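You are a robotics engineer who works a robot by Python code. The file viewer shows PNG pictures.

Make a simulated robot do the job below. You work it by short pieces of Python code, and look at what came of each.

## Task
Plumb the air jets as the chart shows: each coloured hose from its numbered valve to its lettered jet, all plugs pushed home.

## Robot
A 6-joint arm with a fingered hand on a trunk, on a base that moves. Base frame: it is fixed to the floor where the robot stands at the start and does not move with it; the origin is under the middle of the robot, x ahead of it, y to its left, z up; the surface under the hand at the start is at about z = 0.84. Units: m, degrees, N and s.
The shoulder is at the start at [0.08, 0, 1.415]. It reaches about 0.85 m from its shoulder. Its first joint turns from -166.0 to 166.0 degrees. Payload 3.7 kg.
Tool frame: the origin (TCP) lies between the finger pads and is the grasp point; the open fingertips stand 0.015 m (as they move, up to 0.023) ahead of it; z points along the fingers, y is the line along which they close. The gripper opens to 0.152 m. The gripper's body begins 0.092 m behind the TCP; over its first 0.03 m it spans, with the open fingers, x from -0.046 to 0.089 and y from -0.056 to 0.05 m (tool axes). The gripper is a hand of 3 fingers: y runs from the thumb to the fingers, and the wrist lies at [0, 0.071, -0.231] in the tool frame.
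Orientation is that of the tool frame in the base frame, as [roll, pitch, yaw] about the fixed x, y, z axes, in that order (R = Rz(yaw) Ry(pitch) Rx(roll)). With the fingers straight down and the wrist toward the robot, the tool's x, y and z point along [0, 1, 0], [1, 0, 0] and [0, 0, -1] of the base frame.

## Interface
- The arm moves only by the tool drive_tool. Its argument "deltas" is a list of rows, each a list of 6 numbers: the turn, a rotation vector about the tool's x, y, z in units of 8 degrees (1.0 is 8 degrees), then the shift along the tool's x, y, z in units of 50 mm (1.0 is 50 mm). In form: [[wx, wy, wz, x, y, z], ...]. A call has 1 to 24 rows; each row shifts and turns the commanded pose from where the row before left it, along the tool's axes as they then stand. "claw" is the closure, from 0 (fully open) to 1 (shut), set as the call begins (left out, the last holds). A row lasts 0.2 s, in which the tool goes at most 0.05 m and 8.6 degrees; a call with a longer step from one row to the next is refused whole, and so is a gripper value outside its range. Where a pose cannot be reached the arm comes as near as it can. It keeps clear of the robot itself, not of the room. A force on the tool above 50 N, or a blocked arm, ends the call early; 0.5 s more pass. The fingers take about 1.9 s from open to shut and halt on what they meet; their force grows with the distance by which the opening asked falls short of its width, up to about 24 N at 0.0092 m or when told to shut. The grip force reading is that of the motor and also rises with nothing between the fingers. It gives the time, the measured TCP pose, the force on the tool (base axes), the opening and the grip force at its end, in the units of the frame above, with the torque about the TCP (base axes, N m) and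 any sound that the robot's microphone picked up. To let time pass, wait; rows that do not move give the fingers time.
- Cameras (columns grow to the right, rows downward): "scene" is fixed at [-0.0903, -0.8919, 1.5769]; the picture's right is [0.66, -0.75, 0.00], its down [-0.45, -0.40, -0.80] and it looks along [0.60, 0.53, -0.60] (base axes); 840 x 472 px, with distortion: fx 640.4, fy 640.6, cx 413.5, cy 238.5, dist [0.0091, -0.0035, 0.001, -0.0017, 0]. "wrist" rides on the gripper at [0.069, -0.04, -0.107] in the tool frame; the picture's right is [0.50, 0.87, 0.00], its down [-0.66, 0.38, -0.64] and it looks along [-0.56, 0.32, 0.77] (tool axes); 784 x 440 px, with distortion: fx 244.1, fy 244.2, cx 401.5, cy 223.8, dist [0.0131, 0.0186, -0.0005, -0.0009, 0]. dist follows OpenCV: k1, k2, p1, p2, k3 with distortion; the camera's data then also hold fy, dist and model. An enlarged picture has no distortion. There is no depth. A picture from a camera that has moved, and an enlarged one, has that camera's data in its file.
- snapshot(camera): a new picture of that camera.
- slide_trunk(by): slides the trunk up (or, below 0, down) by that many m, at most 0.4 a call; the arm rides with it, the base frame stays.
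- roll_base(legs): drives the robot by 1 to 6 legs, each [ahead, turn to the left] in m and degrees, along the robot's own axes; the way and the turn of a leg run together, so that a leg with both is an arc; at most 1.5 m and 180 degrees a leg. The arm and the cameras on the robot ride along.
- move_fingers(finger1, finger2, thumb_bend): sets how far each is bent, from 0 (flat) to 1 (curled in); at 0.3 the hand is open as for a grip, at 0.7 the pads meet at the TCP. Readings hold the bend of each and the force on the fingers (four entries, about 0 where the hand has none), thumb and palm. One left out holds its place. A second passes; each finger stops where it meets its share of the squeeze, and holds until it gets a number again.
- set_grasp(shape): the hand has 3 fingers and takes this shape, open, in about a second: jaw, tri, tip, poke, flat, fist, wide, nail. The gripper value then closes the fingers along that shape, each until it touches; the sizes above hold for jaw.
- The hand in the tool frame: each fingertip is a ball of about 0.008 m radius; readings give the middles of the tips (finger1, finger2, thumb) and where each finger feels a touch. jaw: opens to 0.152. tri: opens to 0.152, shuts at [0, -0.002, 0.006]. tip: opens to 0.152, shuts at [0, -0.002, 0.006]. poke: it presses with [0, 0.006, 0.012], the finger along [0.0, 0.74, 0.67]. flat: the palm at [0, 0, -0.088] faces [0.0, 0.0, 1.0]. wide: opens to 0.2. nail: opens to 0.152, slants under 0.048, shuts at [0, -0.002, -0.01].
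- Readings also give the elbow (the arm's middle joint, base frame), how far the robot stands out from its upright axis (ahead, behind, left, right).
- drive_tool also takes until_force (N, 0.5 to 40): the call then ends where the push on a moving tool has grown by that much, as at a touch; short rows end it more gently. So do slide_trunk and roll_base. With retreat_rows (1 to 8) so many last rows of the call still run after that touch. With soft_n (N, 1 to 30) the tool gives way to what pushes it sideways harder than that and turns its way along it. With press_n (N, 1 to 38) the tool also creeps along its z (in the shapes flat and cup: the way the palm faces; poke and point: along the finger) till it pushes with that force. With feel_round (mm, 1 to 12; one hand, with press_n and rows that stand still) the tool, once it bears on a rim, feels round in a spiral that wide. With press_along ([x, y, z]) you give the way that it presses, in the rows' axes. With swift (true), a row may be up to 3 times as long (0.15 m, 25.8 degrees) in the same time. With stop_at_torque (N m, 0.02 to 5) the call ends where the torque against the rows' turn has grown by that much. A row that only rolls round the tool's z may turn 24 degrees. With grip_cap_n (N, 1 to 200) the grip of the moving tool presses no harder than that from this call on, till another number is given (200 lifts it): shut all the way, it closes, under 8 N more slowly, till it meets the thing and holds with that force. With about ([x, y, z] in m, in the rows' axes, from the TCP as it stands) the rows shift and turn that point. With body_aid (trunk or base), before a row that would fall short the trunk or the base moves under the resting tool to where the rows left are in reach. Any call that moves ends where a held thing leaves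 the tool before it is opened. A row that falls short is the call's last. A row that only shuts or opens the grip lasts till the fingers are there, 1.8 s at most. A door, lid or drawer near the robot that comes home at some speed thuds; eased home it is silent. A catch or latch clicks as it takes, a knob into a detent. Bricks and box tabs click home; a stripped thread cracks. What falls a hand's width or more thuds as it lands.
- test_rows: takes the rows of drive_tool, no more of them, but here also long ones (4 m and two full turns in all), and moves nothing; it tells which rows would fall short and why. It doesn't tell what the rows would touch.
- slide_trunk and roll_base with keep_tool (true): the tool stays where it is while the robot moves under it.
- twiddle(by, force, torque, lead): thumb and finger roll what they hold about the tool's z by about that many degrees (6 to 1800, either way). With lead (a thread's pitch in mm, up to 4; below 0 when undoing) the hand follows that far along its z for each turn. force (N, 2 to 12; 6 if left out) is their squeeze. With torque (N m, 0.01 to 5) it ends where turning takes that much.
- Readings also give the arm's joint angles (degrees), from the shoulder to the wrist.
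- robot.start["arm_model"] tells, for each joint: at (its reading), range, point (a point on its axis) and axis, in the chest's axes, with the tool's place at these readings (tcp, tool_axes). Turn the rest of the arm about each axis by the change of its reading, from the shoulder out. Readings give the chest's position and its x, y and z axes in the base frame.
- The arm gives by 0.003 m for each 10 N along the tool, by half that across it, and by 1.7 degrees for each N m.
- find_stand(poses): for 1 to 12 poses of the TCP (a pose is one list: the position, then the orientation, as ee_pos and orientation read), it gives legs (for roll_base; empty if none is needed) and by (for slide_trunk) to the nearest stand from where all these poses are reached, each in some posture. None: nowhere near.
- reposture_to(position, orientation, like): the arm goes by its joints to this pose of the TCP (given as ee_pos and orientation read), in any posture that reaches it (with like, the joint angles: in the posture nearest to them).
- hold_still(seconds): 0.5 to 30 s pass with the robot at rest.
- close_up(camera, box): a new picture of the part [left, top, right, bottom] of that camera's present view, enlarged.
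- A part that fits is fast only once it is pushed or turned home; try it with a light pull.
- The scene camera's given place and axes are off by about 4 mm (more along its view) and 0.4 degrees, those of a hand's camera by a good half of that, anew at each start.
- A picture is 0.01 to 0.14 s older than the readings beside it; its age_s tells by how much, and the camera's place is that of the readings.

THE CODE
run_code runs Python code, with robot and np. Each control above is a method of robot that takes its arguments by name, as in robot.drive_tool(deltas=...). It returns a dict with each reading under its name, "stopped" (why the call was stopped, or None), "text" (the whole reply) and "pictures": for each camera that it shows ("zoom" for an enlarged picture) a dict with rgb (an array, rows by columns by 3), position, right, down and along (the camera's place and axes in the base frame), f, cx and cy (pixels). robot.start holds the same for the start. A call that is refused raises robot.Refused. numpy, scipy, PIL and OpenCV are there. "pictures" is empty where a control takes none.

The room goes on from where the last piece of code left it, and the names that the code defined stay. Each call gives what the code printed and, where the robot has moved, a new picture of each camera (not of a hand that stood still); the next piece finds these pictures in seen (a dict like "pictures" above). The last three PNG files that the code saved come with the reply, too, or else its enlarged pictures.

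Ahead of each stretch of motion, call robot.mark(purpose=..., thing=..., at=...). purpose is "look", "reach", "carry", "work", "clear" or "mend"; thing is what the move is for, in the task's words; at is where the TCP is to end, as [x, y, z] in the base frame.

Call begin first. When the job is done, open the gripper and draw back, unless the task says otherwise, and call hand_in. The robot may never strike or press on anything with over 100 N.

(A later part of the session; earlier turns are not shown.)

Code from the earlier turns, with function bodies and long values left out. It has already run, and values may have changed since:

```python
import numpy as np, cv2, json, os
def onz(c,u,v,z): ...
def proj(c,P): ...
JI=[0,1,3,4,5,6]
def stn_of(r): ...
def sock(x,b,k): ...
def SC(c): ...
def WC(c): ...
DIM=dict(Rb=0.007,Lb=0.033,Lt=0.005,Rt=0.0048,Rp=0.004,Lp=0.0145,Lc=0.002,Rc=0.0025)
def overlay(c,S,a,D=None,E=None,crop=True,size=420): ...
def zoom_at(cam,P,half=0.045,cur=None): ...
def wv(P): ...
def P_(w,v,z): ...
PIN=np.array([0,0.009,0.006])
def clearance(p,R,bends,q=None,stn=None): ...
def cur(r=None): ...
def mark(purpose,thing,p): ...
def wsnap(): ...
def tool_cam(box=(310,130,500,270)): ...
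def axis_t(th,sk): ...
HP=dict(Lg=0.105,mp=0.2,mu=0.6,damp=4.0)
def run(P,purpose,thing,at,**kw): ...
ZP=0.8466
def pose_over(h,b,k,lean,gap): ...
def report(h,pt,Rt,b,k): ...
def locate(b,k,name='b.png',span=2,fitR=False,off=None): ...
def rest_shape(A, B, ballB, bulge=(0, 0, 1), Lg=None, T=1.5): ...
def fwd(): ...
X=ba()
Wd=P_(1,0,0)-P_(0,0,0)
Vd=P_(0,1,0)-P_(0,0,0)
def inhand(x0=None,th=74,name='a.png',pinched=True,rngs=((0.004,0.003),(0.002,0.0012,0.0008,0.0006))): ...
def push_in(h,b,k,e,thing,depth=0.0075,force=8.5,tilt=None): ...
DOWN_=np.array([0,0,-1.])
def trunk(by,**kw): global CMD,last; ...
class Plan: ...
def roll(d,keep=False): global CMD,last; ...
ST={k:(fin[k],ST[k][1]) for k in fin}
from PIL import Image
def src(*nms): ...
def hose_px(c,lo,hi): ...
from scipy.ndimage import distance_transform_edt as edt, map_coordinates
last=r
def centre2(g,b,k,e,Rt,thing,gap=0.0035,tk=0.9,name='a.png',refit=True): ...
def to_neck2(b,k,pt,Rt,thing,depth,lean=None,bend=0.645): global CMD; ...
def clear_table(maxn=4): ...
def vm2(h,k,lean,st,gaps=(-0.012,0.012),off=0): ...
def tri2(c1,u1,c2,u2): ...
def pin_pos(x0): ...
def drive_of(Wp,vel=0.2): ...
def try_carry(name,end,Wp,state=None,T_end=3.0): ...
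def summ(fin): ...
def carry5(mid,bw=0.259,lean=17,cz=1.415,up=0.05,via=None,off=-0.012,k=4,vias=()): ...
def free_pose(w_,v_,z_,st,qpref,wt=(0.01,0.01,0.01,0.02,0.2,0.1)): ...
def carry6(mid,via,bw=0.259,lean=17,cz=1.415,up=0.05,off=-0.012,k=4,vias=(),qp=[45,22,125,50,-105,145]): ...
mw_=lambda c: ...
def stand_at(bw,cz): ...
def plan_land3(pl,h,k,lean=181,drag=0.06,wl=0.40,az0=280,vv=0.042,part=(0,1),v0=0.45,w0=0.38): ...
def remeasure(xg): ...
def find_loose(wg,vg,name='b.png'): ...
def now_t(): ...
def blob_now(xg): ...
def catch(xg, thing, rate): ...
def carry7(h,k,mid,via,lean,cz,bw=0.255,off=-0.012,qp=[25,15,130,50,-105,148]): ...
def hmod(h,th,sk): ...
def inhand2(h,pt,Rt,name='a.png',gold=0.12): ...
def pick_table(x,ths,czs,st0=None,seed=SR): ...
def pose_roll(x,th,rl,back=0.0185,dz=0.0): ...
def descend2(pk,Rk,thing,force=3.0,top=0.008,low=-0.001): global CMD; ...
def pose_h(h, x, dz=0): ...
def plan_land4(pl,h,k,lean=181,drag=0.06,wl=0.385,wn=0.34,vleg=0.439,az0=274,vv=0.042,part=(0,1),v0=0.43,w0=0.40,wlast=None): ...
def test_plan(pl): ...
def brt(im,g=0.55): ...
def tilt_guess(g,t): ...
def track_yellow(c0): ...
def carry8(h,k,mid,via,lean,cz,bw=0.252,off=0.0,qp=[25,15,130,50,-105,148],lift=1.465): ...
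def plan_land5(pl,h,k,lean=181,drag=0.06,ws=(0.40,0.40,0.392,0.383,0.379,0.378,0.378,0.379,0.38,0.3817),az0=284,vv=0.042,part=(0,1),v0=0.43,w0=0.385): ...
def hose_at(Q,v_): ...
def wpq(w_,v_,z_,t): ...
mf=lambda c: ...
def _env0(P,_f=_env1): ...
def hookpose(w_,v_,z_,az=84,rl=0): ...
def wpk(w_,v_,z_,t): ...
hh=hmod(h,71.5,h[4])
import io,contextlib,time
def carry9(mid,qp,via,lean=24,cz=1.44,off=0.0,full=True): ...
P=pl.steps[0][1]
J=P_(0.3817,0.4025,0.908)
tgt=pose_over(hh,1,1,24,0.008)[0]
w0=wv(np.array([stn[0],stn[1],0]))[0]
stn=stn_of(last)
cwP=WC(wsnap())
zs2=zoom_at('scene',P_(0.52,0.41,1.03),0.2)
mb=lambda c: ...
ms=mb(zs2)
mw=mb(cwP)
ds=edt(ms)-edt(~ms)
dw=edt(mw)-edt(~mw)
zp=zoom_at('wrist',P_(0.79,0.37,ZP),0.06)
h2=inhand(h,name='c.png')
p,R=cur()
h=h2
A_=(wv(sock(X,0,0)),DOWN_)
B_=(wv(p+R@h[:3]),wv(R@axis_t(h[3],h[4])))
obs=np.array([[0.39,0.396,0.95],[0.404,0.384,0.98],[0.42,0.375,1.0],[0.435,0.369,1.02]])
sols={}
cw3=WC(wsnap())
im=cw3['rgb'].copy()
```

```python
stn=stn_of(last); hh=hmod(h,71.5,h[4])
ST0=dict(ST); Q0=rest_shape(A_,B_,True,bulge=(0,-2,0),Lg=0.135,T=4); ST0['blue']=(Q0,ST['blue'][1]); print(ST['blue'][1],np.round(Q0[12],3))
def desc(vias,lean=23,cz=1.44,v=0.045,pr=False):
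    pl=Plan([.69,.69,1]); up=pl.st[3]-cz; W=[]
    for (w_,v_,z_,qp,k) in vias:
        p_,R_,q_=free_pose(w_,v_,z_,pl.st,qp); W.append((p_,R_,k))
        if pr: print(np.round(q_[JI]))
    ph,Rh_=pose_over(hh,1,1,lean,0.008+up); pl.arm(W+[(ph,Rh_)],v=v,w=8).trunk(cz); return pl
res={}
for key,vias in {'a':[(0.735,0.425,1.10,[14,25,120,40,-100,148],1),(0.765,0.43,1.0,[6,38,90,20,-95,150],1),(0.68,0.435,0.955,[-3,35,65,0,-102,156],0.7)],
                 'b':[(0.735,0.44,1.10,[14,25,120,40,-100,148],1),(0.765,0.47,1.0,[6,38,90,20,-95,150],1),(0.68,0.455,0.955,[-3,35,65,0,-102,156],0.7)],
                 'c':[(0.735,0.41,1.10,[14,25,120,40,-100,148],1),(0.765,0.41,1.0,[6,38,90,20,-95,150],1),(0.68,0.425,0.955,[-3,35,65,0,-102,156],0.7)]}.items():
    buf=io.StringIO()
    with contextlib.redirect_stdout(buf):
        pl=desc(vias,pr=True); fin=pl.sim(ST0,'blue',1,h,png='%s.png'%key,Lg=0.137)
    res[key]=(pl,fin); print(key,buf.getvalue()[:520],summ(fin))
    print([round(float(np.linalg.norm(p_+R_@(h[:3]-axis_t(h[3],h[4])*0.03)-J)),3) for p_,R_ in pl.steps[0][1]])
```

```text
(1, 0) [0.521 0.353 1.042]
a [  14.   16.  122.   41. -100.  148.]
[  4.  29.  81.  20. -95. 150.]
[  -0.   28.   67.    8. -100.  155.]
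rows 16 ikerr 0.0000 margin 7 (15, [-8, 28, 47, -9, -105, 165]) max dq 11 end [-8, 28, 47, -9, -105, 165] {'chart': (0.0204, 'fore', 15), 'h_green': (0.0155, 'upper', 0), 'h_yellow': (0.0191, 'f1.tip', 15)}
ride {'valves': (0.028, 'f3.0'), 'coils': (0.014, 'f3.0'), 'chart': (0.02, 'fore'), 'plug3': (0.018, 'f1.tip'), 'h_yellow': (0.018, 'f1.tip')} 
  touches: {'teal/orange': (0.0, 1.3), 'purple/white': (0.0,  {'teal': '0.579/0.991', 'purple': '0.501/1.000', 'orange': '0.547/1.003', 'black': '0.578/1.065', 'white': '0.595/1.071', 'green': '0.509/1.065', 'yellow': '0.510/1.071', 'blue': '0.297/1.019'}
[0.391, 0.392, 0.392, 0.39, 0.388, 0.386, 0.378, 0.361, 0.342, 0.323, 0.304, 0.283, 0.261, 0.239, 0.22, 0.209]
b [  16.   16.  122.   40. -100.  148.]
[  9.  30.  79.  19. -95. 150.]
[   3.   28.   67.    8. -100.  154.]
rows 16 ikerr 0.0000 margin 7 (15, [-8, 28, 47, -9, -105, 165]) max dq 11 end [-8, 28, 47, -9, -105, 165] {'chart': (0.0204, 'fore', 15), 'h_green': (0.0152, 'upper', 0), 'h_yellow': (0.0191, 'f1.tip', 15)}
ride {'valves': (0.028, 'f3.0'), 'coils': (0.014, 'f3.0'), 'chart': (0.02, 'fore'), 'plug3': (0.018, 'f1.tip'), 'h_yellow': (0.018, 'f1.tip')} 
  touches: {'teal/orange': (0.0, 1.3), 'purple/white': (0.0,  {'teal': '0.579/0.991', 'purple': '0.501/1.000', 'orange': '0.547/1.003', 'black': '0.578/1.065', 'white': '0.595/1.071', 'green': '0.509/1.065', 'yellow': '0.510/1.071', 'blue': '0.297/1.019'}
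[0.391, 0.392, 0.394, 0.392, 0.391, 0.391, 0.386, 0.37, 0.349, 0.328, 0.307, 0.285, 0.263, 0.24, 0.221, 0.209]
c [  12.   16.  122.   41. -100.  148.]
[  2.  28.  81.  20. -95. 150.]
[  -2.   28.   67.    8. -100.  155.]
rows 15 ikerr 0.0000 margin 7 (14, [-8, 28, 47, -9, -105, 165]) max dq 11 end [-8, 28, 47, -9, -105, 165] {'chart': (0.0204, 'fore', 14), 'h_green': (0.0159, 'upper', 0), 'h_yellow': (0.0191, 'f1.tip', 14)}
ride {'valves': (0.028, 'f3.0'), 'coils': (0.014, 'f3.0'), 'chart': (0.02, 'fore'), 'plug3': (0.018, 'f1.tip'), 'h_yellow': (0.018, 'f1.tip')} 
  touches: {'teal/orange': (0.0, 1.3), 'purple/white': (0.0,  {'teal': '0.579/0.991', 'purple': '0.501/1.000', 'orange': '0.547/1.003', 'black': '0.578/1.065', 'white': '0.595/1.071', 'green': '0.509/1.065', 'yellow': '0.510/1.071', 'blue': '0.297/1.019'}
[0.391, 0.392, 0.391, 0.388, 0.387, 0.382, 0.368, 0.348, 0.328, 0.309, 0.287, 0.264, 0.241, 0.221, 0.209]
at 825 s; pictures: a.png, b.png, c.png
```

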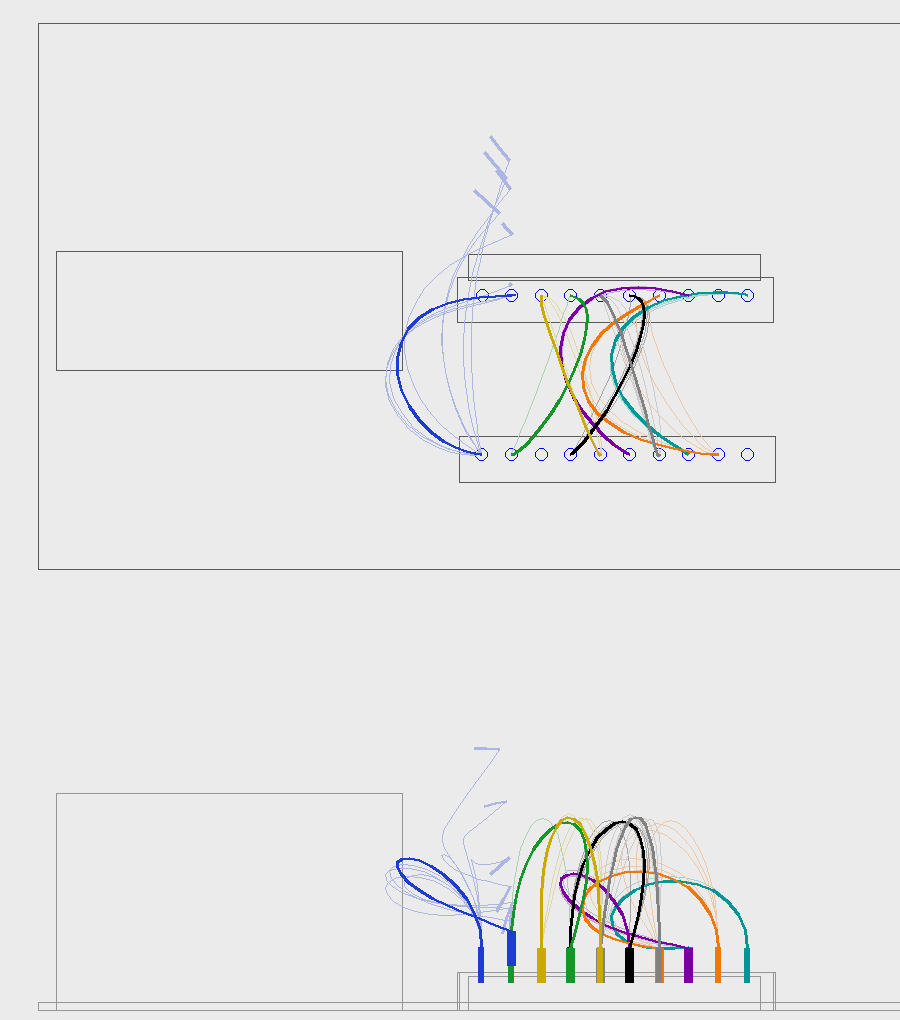

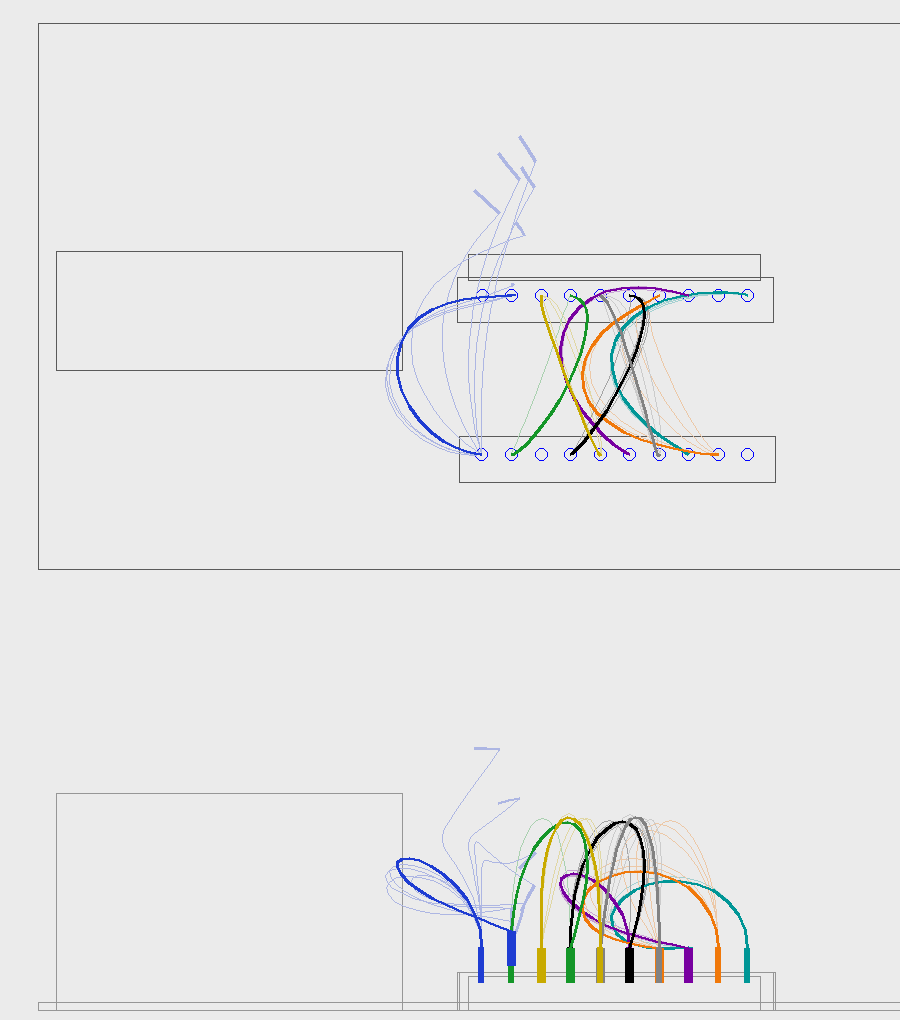

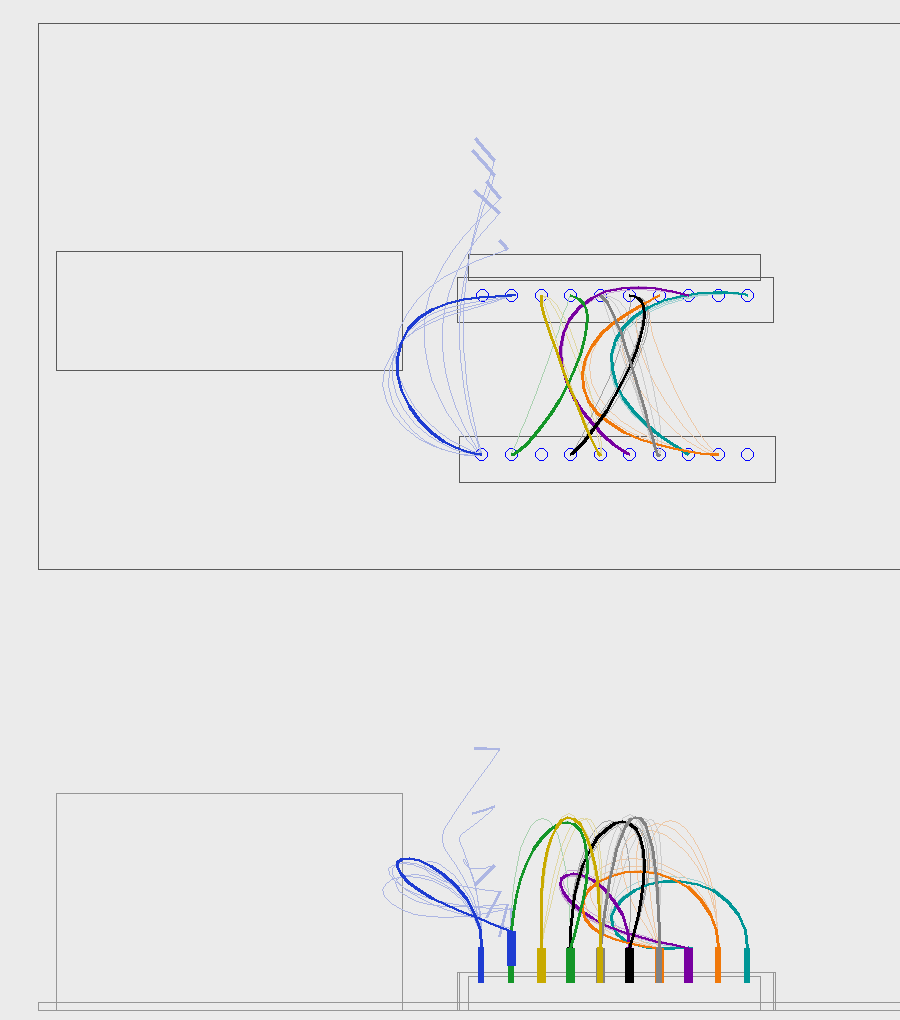

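```python
STs={k:ST0[k] for k in ('blue','green','yellow')}
def trial(vias,Lgs=(0.135,0.142,0.15),v=0.045):
    buf=io.StringIO(); o=[]
    with contextlib.redirect_stdout(buf):
        pl=desc(vias,v=v)
        for Lg in Lgs:
            fin=pl.sim(STs,'blue',1,h,png='a.png',Lg=Lg); o.append(summ(fin)['blue'])
    ch=max(float(np.linalg.norm(p_+R_@(h[:3]-axis_t(h[3],h[4])*0.03)-J)) for p_,R_ in pl.steps[0][1])
    return pl,o,round(ch,3),buf.getvalue().split('\n')[0][:60]
t0=time.time()
for v1,v2,v3 in ((0.42,0.42,0.43),(0.40,0.39,0.42),(0.45,0.49,0.47),(0.42,0.45,0.45)):
    for wo in (0.785,0.80):
        vias=[(wo-0.045,v1,1.11,[14,25,120,45,-100,146],1),(wo,v2,1.01,[6,38,90,30,-95,146],0.8),(0.69,v3,0.96,[-3,35,65,5,-102,154],0.7)]
        pl,o,ch,tx=trial(vias); print(v1,v2,v3,wo,o,ch,tx,round(time.time()-t0))
```

```text
0.42 0.42 0.43 0.785 ['0.282/1.000', '0.302/1.024', '0.312/1.035'] 0.406 rows 17 ikerr 0.0000 margin 7 (16, [-8, 28, 47, -9, -105, 16 9
0.42 0.42 0.43 0.8 ['0.282/1.000', '0.302/1.024', '0.312/1.035'] 0.421 rows 17 ikerr 0.0000 margin 7 (16, [-8, 28, 47, -9, -105, 16 18
0.4 0.39 0.42 0.785 ['0.282/1.000', '0.302/1.024', '0.312/1.035'] 0.406 rows 17 ikerr 0.0000 margin 7 (16, [-8, 28, 47, -9, -105, 16 26
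0.4 0.39 0.42 0.8 ['0.282/1.000', '0.302/1.024', '0.312/1.035'] 0.421 rows 17 ikerr 0.0000 margin 7 (16, [-8, 28, 47, -9, -105, 16 34
0.45 0.49 0.47 0.785 ['0.282/1.000', '0.302/1.024', '0.524/1.035'] 0.414 rows 17 ikerr 0.0000 margin 7 (16, [-8, 28, 47, -9, -105, 16 41
0.45 0.49 0.47 0.8 ['0.294/1.016', '0.547/1.004', '0.524/1.035'] 0.428 rows 17 ikerr 0.0000 margin 7 (16, [-8, 28, 47, -9, -105, 16 50
0.42 0.45 0.45 0.785 ['0.282/1.000', '0.302/1.024', '0.312/1.035'] 0.407 rows 17 ikerr 0.0000 margin 7 (16, [-8, 28, 47, -9, -105, 16 58
0.42 0.45 0.45 0.8 ['0.282/1.000', '0.302/1.024', '0.312/1.035'] 0.423 rows 17 ikerr 0.0000 margin 7 (16, [-8, 28, 47, -9, -105, 16 66
at 825 s; pictures: a.png
```

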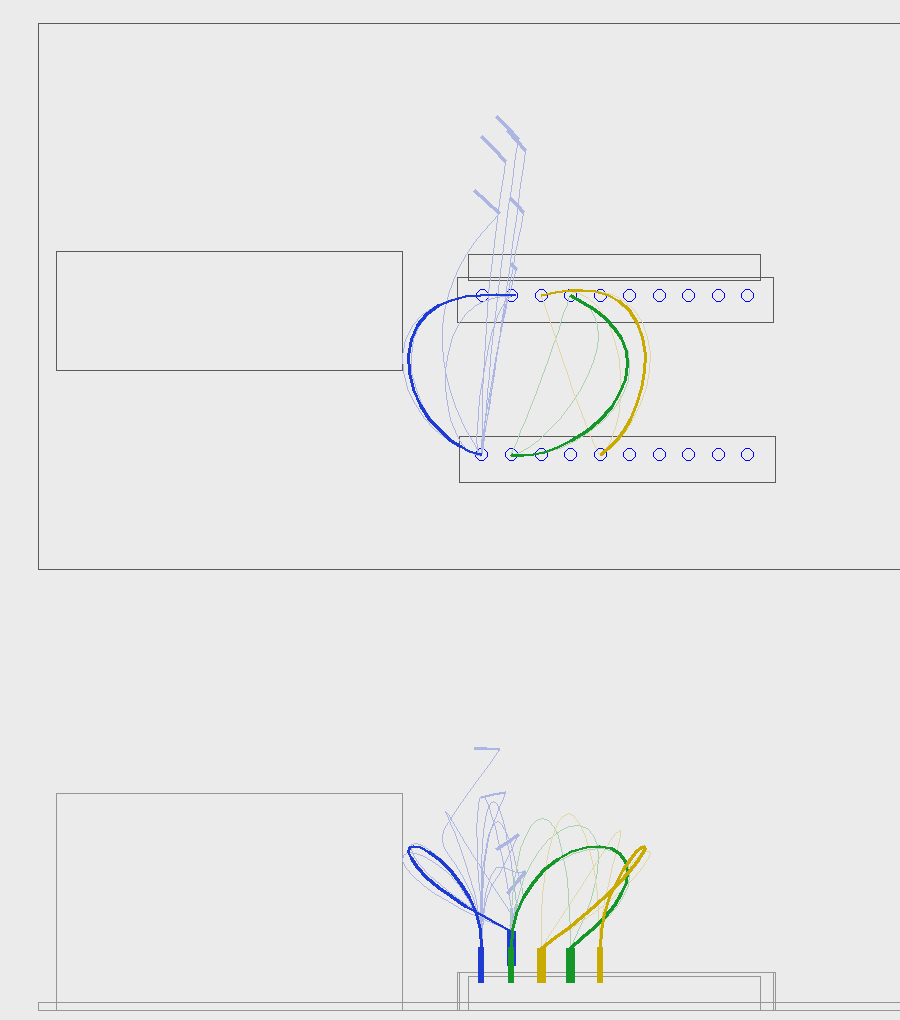

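```python
vias=[(0.743,0.43,1.11,[14,25,120,45,-100,146],1),(0.788,0.465,1.01,[6,38,90,30,-95,146],0.8),(0.69,0.458,0.96,[-3,35,65,5,-102,154],0.75)]
pl=desc(vias,pr=True); P=pl.steps[0][1]
print([round(float(np.linalg.norm(p_+R_@(h[:3]-axis_t(h[3],h[4])*0.03)-J)),3) for p_,R_ in P])
print([np.round(wv(p_+R_@PIN),3).tolist() for p_,R_ in P[-6:]])
assert pl.ok
tgt=pose_over(hh,1,1,23,0.008)[0]
r=run(P,'carry','blue hose plug to valve 2',tgt)
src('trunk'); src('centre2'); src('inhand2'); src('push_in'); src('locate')
```

```text
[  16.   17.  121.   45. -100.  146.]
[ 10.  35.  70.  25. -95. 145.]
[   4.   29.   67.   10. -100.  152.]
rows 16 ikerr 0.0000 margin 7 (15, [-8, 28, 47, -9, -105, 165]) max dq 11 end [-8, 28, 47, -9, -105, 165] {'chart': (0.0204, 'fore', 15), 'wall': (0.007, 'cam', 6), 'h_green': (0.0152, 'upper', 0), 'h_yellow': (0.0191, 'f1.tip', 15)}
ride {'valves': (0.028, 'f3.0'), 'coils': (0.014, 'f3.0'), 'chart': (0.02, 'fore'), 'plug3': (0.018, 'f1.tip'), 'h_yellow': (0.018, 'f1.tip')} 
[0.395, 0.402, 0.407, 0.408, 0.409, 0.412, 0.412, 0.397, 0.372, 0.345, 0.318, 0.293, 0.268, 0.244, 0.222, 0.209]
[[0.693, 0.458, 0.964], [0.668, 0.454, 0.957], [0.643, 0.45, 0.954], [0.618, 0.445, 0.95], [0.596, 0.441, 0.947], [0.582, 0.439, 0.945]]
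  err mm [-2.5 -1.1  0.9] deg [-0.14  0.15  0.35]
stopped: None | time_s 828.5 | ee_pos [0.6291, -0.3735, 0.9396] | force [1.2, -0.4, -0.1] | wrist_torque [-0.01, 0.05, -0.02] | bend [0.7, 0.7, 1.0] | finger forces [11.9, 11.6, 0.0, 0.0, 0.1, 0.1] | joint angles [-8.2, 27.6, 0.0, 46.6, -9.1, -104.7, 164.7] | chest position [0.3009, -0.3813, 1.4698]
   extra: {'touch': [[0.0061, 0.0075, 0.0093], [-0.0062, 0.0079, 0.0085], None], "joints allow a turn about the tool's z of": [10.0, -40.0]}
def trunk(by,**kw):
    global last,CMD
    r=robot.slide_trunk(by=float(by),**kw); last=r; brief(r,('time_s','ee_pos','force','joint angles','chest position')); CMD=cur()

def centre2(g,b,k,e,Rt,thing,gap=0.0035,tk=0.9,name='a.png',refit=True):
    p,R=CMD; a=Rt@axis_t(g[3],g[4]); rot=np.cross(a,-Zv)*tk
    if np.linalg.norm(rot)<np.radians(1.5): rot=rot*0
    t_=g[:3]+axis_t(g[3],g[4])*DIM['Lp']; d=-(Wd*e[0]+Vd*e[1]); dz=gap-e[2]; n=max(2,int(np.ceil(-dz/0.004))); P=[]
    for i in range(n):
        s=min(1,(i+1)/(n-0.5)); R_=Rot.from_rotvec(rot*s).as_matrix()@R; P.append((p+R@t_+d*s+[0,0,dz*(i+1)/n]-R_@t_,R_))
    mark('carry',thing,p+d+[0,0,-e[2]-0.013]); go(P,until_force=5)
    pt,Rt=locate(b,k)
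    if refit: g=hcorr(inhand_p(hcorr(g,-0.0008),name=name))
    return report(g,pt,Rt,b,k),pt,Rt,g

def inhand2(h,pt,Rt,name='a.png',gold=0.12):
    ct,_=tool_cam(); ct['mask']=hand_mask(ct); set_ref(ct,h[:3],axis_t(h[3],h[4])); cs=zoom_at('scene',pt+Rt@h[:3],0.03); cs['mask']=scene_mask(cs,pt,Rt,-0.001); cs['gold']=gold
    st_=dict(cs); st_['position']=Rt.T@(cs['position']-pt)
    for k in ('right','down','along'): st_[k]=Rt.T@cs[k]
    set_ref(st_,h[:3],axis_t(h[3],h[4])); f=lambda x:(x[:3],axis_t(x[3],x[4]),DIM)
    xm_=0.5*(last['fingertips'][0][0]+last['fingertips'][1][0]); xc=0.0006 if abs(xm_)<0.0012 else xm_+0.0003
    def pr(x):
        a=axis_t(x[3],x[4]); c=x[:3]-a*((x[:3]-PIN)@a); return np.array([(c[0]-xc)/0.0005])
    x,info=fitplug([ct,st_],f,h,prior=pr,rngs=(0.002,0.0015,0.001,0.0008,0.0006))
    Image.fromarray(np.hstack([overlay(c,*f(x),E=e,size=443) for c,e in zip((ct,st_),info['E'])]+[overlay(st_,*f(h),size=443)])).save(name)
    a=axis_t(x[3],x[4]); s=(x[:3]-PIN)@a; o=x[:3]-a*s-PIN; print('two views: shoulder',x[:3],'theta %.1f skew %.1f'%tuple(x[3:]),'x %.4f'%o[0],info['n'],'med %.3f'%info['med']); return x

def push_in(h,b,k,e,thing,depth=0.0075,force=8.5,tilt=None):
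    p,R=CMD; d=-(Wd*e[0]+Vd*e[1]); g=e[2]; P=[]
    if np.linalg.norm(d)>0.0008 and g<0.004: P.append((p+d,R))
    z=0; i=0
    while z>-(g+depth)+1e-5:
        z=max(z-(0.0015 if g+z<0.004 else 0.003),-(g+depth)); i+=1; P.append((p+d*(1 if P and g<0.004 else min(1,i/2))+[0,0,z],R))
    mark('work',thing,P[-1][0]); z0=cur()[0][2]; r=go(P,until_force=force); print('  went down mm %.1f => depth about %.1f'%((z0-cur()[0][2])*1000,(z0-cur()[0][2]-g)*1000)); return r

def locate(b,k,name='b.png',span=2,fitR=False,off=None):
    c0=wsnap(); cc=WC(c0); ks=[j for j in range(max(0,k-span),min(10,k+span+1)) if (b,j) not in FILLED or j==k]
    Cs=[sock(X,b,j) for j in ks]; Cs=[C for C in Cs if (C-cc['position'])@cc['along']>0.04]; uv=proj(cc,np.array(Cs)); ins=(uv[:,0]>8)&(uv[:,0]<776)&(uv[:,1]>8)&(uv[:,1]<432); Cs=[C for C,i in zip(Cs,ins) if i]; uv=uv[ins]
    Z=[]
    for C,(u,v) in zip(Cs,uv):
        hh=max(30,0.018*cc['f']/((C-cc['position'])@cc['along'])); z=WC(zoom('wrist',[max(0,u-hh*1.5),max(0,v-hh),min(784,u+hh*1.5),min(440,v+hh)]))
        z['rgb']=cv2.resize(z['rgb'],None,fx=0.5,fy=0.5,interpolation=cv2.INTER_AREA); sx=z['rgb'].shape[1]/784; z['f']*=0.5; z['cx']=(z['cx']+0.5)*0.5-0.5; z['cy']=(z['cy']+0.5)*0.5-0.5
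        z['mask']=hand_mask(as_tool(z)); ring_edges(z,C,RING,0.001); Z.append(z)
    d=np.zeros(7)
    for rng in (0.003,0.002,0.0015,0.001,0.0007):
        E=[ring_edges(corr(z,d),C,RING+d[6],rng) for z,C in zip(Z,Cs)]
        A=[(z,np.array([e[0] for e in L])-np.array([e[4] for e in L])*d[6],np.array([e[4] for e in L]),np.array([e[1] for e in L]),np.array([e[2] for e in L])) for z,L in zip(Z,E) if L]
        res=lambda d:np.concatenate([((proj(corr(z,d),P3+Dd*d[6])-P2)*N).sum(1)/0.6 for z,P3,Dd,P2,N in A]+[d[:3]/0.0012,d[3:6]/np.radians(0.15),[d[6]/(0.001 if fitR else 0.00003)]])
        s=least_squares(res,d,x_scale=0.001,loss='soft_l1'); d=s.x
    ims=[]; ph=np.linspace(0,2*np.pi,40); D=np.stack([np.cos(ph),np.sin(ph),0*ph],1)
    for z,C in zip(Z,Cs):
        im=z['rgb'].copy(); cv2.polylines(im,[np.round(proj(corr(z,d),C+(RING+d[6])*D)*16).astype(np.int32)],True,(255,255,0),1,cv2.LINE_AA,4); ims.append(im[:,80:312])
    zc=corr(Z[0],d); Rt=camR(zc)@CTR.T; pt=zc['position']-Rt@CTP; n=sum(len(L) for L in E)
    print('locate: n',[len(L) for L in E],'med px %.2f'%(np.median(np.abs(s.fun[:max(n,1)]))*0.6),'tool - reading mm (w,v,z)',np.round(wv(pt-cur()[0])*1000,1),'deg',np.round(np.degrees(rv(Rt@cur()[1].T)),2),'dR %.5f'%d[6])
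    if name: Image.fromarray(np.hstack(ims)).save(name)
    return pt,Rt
at 828 s; pictures: scene, wrist
```

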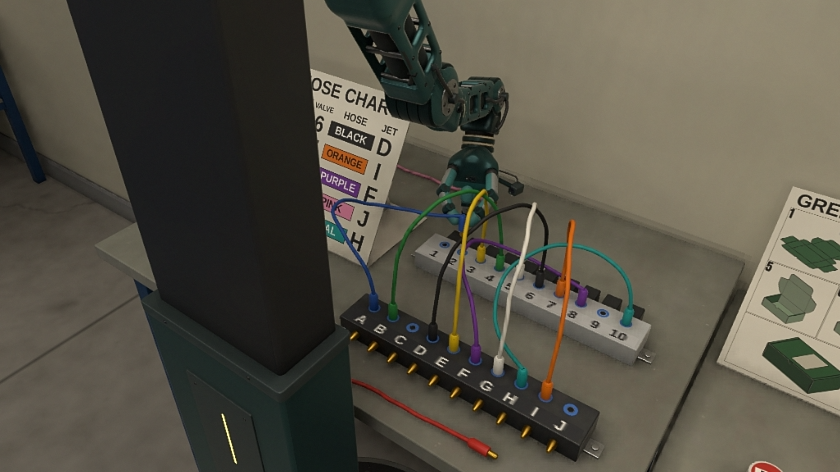

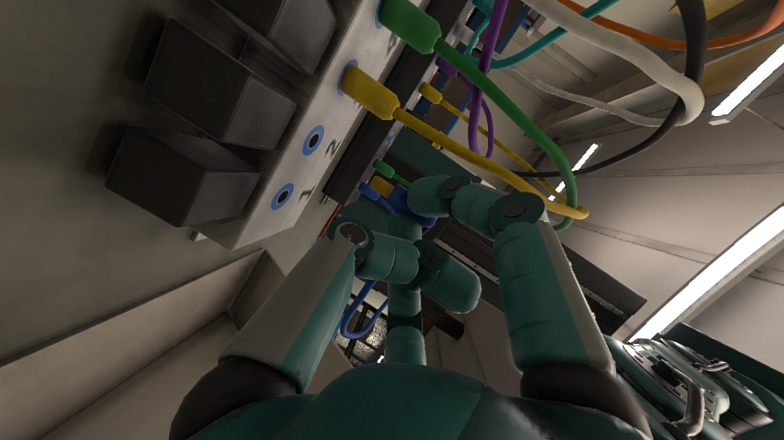

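```python
stn=stn_of(last)
mark('carry','blue hose plug to valve 2',tgt)
trunk(1.44-stn[3]); stn=stn_of(last)
pt,Rt=locate(1,1)
g=inhand(h,name='c.png')
g2=inhand2(g,pt,Rt,gold=0.3)
e=report(g,pt,Rt,1,1); e2=report(g2,pt,Rt,1,1)
```

```text
stopped: None | time_s 829.5 | ee_pos [0.6288, -0.3727, 0.9088] | force [-1.1, 0.5, -0.1] | joint angles [-8.2, 27.8, 0.0, 46.0, -9.0, -104.0, 164.8] | chest position [0.3006, -0.3812, 1.4414]
   extra: {'touch': [[0.0061, 0.0079, 0.0089], [-0.0055, 0.0077, 0.009], None]}
locate: n [18, 40] med px 0.06 tool - reading mm (w,v,z) [-1.8 -0.5  1.7] deg [-0.01 -0.02  0.03] dR -0.00006
in hand: shoulder [ 0.0009 -0.0085  0.012 ] theta 78.7 skew 0.9 pinch back 0.0184 x 0.0006 out 0.0024 [91] med 0.157 tipmid 0.0000
two views: shoulder [ 0.0009 -0.0086  0.0119] theta 78.4 skew 0.8 x 0.0007 [92, 19] med 0.163
pin tip - socket (w,v,z) mm [-1.7 -0.6  8.2] tilt (w,v) deg [ 7.1 -1.2]
pin tip - socket (w,v,z) mm [-1.7 -0.6  8.2] tilt (w,v) deg [ 6.9 -1.1]
at 829 s; pictures: scene, wrist, b.png, c.png, a.png
```

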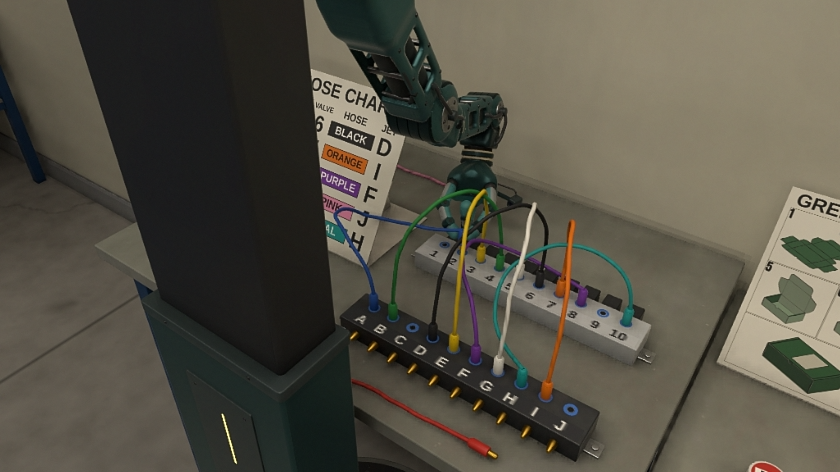

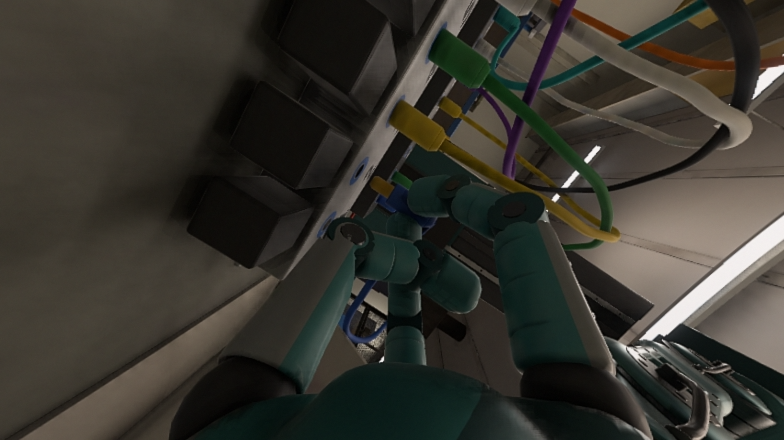

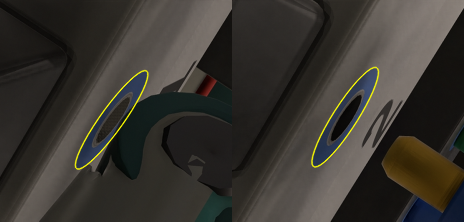

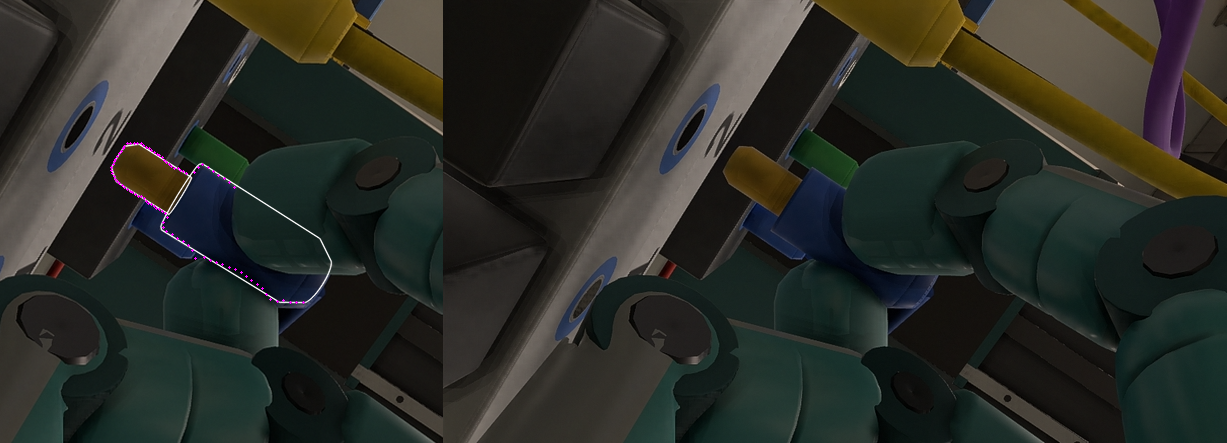

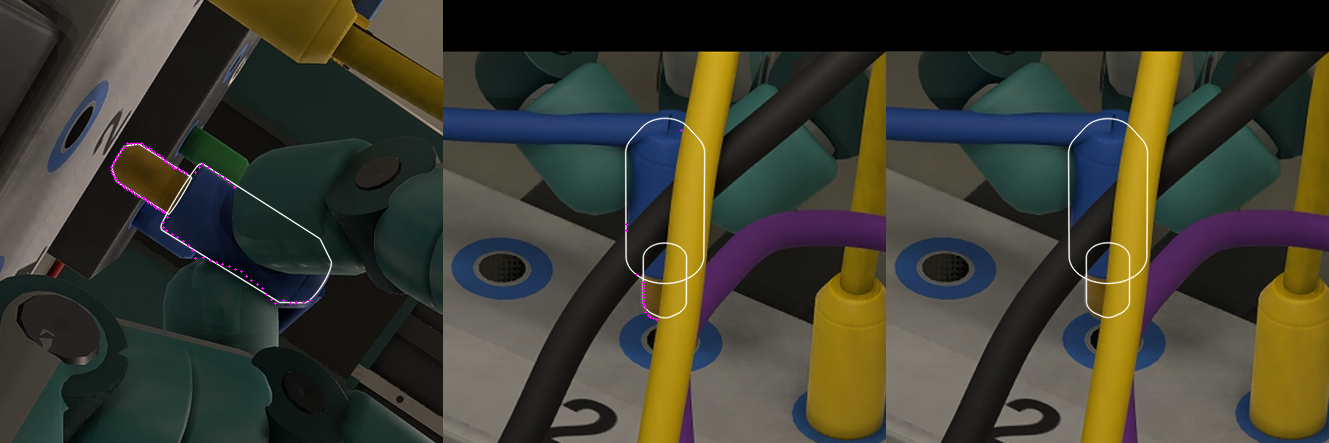

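```python
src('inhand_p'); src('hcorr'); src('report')
ct,_=tool_cam()
def brighten(im,k=2.2): return np.clip(255*(im/255.)**0.6*1.2,0,255).astype(np.uint8)
ctb=dict(ct); ctb['rgb']=brighten(ct['rgb'])
Image.fromarray(np.hstack([overlay(ctb,h[:3],axis_t(h[3],h[4]),DIM,size=520),overlay(ctb,g[:3],axis_t(g[3],g[4]),DIM,size=520)])).save('a.png')
report(h,pt,Rt,1,1)
```

```text
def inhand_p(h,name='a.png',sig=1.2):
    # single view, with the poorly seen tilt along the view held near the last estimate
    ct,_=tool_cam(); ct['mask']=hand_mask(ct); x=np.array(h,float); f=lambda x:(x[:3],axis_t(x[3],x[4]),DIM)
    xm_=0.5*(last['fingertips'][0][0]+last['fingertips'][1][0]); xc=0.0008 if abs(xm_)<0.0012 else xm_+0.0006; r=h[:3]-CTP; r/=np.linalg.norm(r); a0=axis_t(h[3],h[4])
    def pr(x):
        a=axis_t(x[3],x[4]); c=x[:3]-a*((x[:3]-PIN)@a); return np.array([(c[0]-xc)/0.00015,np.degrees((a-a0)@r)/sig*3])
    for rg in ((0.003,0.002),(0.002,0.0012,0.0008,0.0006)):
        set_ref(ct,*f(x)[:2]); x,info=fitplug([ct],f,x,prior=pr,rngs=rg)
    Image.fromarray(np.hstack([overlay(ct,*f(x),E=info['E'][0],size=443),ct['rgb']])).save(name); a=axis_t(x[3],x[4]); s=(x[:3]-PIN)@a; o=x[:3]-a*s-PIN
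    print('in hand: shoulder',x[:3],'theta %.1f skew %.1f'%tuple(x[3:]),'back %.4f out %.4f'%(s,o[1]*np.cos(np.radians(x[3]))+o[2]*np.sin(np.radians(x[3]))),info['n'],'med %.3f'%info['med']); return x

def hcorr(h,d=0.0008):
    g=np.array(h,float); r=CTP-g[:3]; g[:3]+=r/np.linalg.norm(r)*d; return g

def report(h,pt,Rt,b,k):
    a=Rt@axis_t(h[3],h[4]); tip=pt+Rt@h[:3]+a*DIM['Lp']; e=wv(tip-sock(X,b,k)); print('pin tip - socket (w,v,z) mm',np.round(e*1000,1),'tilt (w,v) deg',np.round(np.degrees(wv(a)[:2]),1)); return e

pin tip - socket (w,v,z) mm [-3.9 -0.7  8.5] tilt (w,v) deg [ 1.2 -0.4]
at 829 s; pictures: a.png
```

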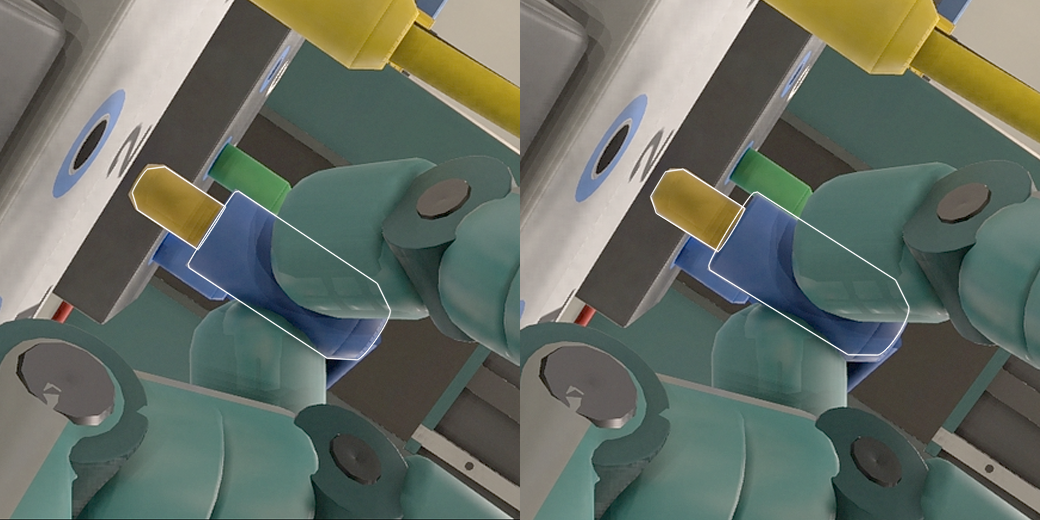

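```python
g=g2
e,pt,Rt,g=centre2(g,1,1,e2,Rt,'blue hose plug to valve 2',gap=0.003,tk=0,refit=False)
g3=inhand2(g,pt,Rt,gold=0.3); e3=report(g3,pt,Rt,1,1)
p0,R0=cur(); OFF=(pt-p0,Rt@R0.T)
print({k:(round(float(v[0]),3),v[1]) for k,v in clearance(pt,Rt,[.69,.69,1],np.array(last['joint angles']),stn).items() if v[0]<0.03})
```

```text
err mm [ 2.6 -1.1  1.5] deg [-0.05  0.09 -0.1 ]
stopped: None | time_s 830.4 | ee_pos [0.6332, -0.3742, 0.9051] | force [-0.1, 0.3, -0.7] | wrist_torque [-0.06, 0.04, -0.02] | bend [0.7, 0.7, 1.0] | finger forces [11.9, 11.3, 0.0, 0.0, 0.0, 0.0] | joint angles [-8.1, 29.4, 0.0, 41.7, -9.0, -101.4, 165.1] | chest position [0.3009, -0.3812, 1.4414]
   extra: {'touch': [[0.0062, 0.008, 0.0087], [-0.0064, 0.0075, 0.0084], None], "joints allow a turn about the tool's z of": [10.0, -30.0]}
locate: n [5, 40] med px 0.09 tool - reading mm (w,v,z) [-3.2 -1.9 -0. ] deg [ 0.04 -0.09  0.13] dR -0.00007
pin tip - socket (w,v,z) mm [ 1.1 -0.1  2.8] tilt (w,v) deg [ 6.9 -1.1]
two views: shoulder [ 0.0004 -0.0082  0.0128] theta 79.4 skew 1.7 x -0.0002 [91, 28] med 0.186
pin tip - socket (w,v,z) mm [ 0.3 -0.2  2.9] tilt (w,v) deg [ 8.2 -0.7]
{'valves': (0.024, 'f3.0'), 'coils': (0.009, 'f3.0'), 'chart': (0.026, 'fore'), 'plug3': (0.016, 'f1.tip'), 'h_yellow': (0.017, 'f1.tip')}
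at 830 s; pictures: scene, wrist, b.png, a.png
```

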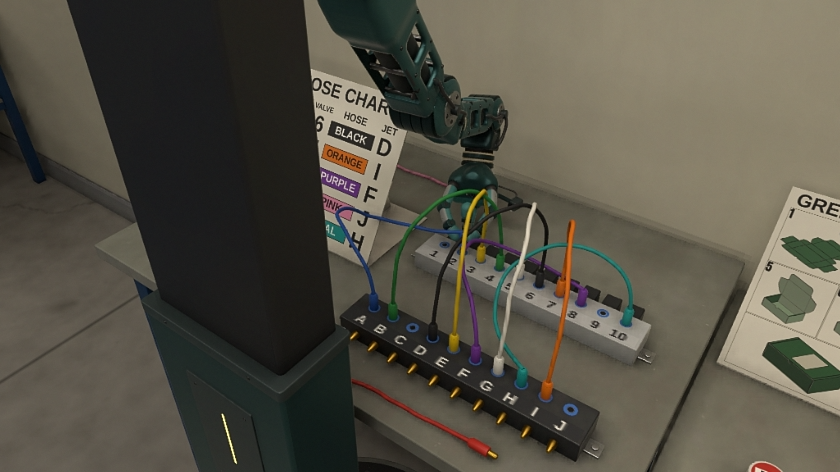

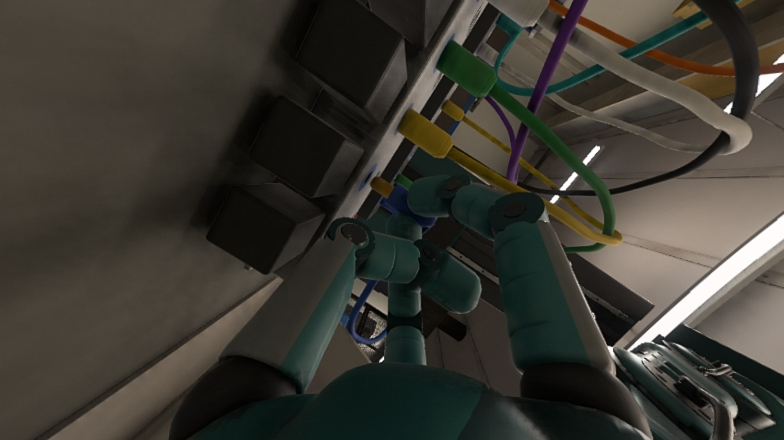

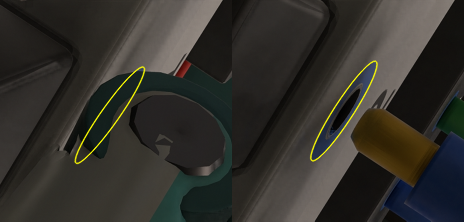

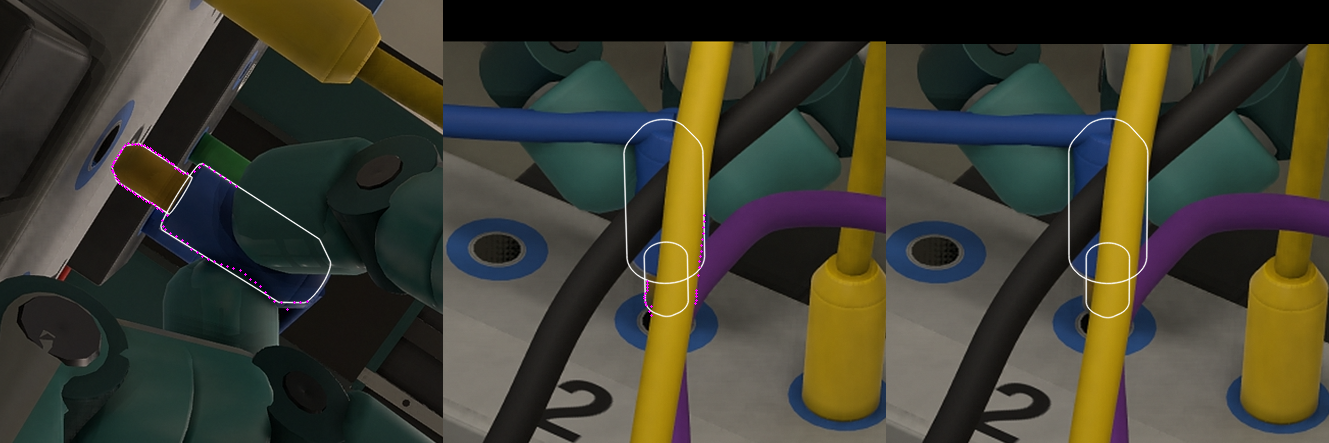

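```python
e_=np.array([0.0005,-0.0001,0.0029])
r=push_in(g,1,1,e_,'blue hose plug into valve 2',depth=0.0085,force=7)
p0,R0=cur(); pt=p0+OFF[0]; Rt=OFF[1]@R0; e=report(g,pt,Rt,1,1)
z=zoom_at('wrist',sock(X,1,1)+[0,0,0.008],0.03); z2=zoom_at('scene',sock(X,1,1)+[0,0,0.012],0.03)
Image.fromarray(np.hstack([cv2.resize(brighten(z['rgb']),(600,443)),cv2.resize(z2['rgb'],(600,443))])).save('a.png')
```

```text
err mm [ 1.9 -0.3  1.7] deg [ 0.  -0.  -0.1]
stopped: None | time_s 832.2 | ee_pos [0.632, -0.3736, 0.8939] | force [-0.2, -0.6, 3.3] | wrist_torque [-0.03, -0.01, -0.01] | bend [0.7, 0.7, 1.0] | finger forces [11.1, 10.9, 0.0, 0.0, 0.1, 0.0] | joint angles [-8.0, 30.7, 0.0, 37.6, -9.0, -98.7, 165.5] | chest position [0.3003, -0.382, 1.4397]
   extra: {'touch': [[0.0064, 0.0078, 0.0095], [-0.0063, 0.0074, 0.0089], None], "joints allow a turn about the tool's z of": [0.0, -20.0]}
  went down mm 11.2 => depth about 8.3
pin tip - socket (w,v,z) mm [ 0.  -0.9 -8.4] tilt (w,v) deg [ 7.  -1.2]
at 832 s; pictures: scene, wrist, a.png
```

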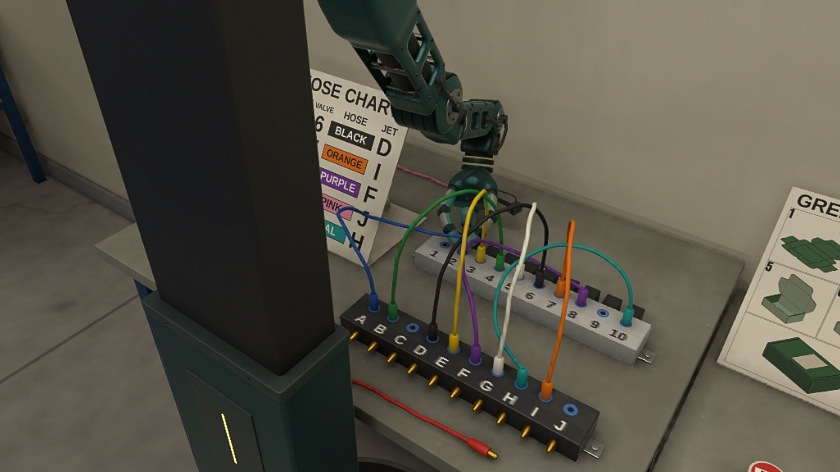

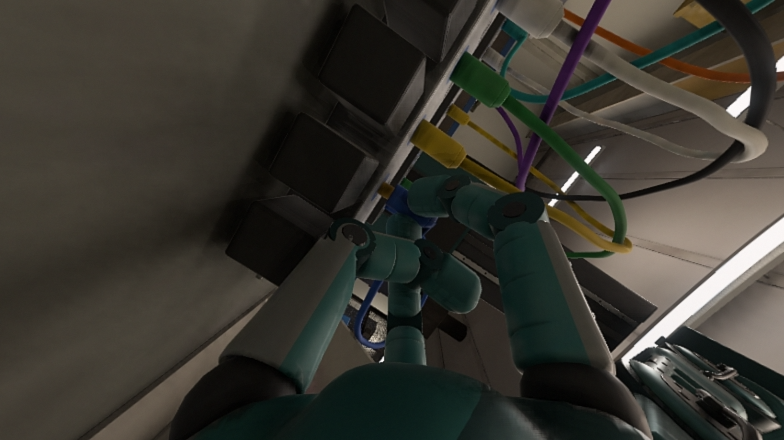

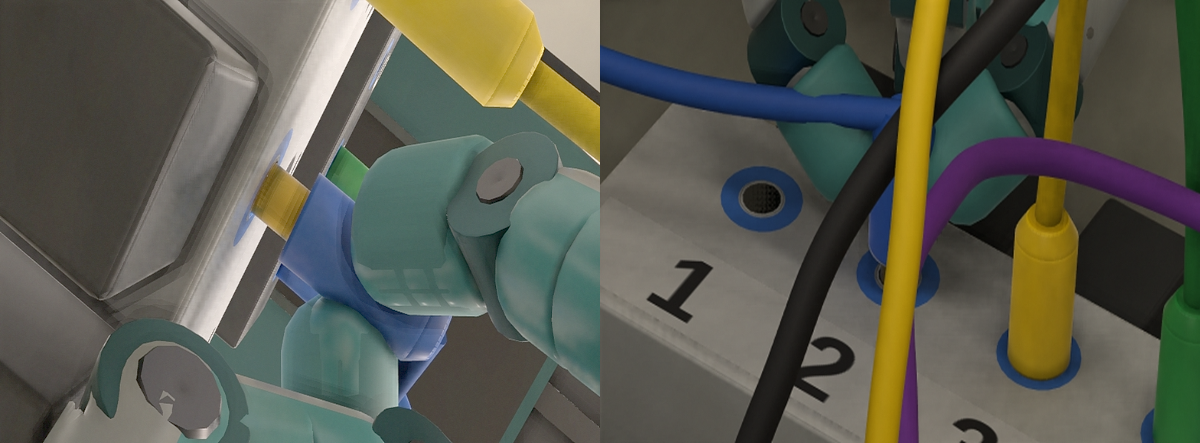

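```python
e=to_neck2(1,1,pt,Rt,'blue hose plug in valve 2',0.0062,lean=23)
z=zoom_at('wrist',sock(X,1,1)+[0,0,0.025],0.035); z2=zoom_at('scene',sock(X,1,1)+[0,0,0.025],0.035)
Image.fromarray(np.hstack([cv2.resize(brighten(z['rgb']),(700,443)),cv2.resize(z2['rgb'],(700,443))])).save('a.png')
```

```text
err mm [ 0.2 -0.9  1.3] deg [ 0.05 -0.09  0.  ]
stopped: None | time_s 833.4 | ee_pos [0.6303, -0.3742, 0.8949] | force [2.1, 0.9, 0.9] | wrist_torque [-0.02, -0.02, 0.0] | bend [0.7, 0.7, 1.0] | finger forces [12.9, 11.5, 0.0, 0.0, 0.1, 0.0] | joint angles [-8.1, 29.9, 0.0, 39.2, -8.9, -99.3, 165.4] | chest position [0.3016, -0.3824, 1.44]
   extra: {'touch': [[0.0061, 0.0084, 0.0095], [-0.006, 0.0078, 0.0086], None], "joints allow a turn about the tool's z of": [0.0, -30.0]}
stopped: None | time_s 834.8 | ee_pos [0.6295, -0.3729, 0.895] | force [0.4, 1.4, 1.4] | bend [0.64, 0.64, 1.0] | finger forces [0.1, 0.0, 0.0, 0.1, 1.9, 0.1]
   extra: {'mean force': [0.84, -0.07, 0.05], 'touch': [None, None, [-0.0008, -0.0369, -0.0381]]}
  shift (w,v,z) mm [ 1.5  3.4 21.2] turn 2.8
  err mm [ 0.2 -0.  -0.4] deg [ 0.03  0.13 -0.07]
stopped: None | time_s 836.0 | ee_pos [0.6313, -0.3762, 0.9155] | force [-0.1, 1.0, 0.2] | wrist_torque [-0.01, 0.02, 0.01] | bend [0.64, 0.64, 1.0] | finger forces [0.0, 0.1, 0.1, 0.1, 0.1, 0.0] | joint angles [-7.7, 30.1, 0.0, 41.6, -9.2, -104.7, 164.1] | chest position [0.3013, -0.3822, 1.4383]
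   extra: {"joints allow a turn about the tool's z of": [10.0, -30.0]}
locate: n [40, 34] med px 0.07 tool - reading mm (w,v,z) [-2.7 -0.7  1.4] deg [-0.09 -0.03  0.06] dR -0.00009
NECK - socket mm [ 0.6  1.2 43.6]
at 836 s; pictures: scene, wrist, b.png, a.png
```

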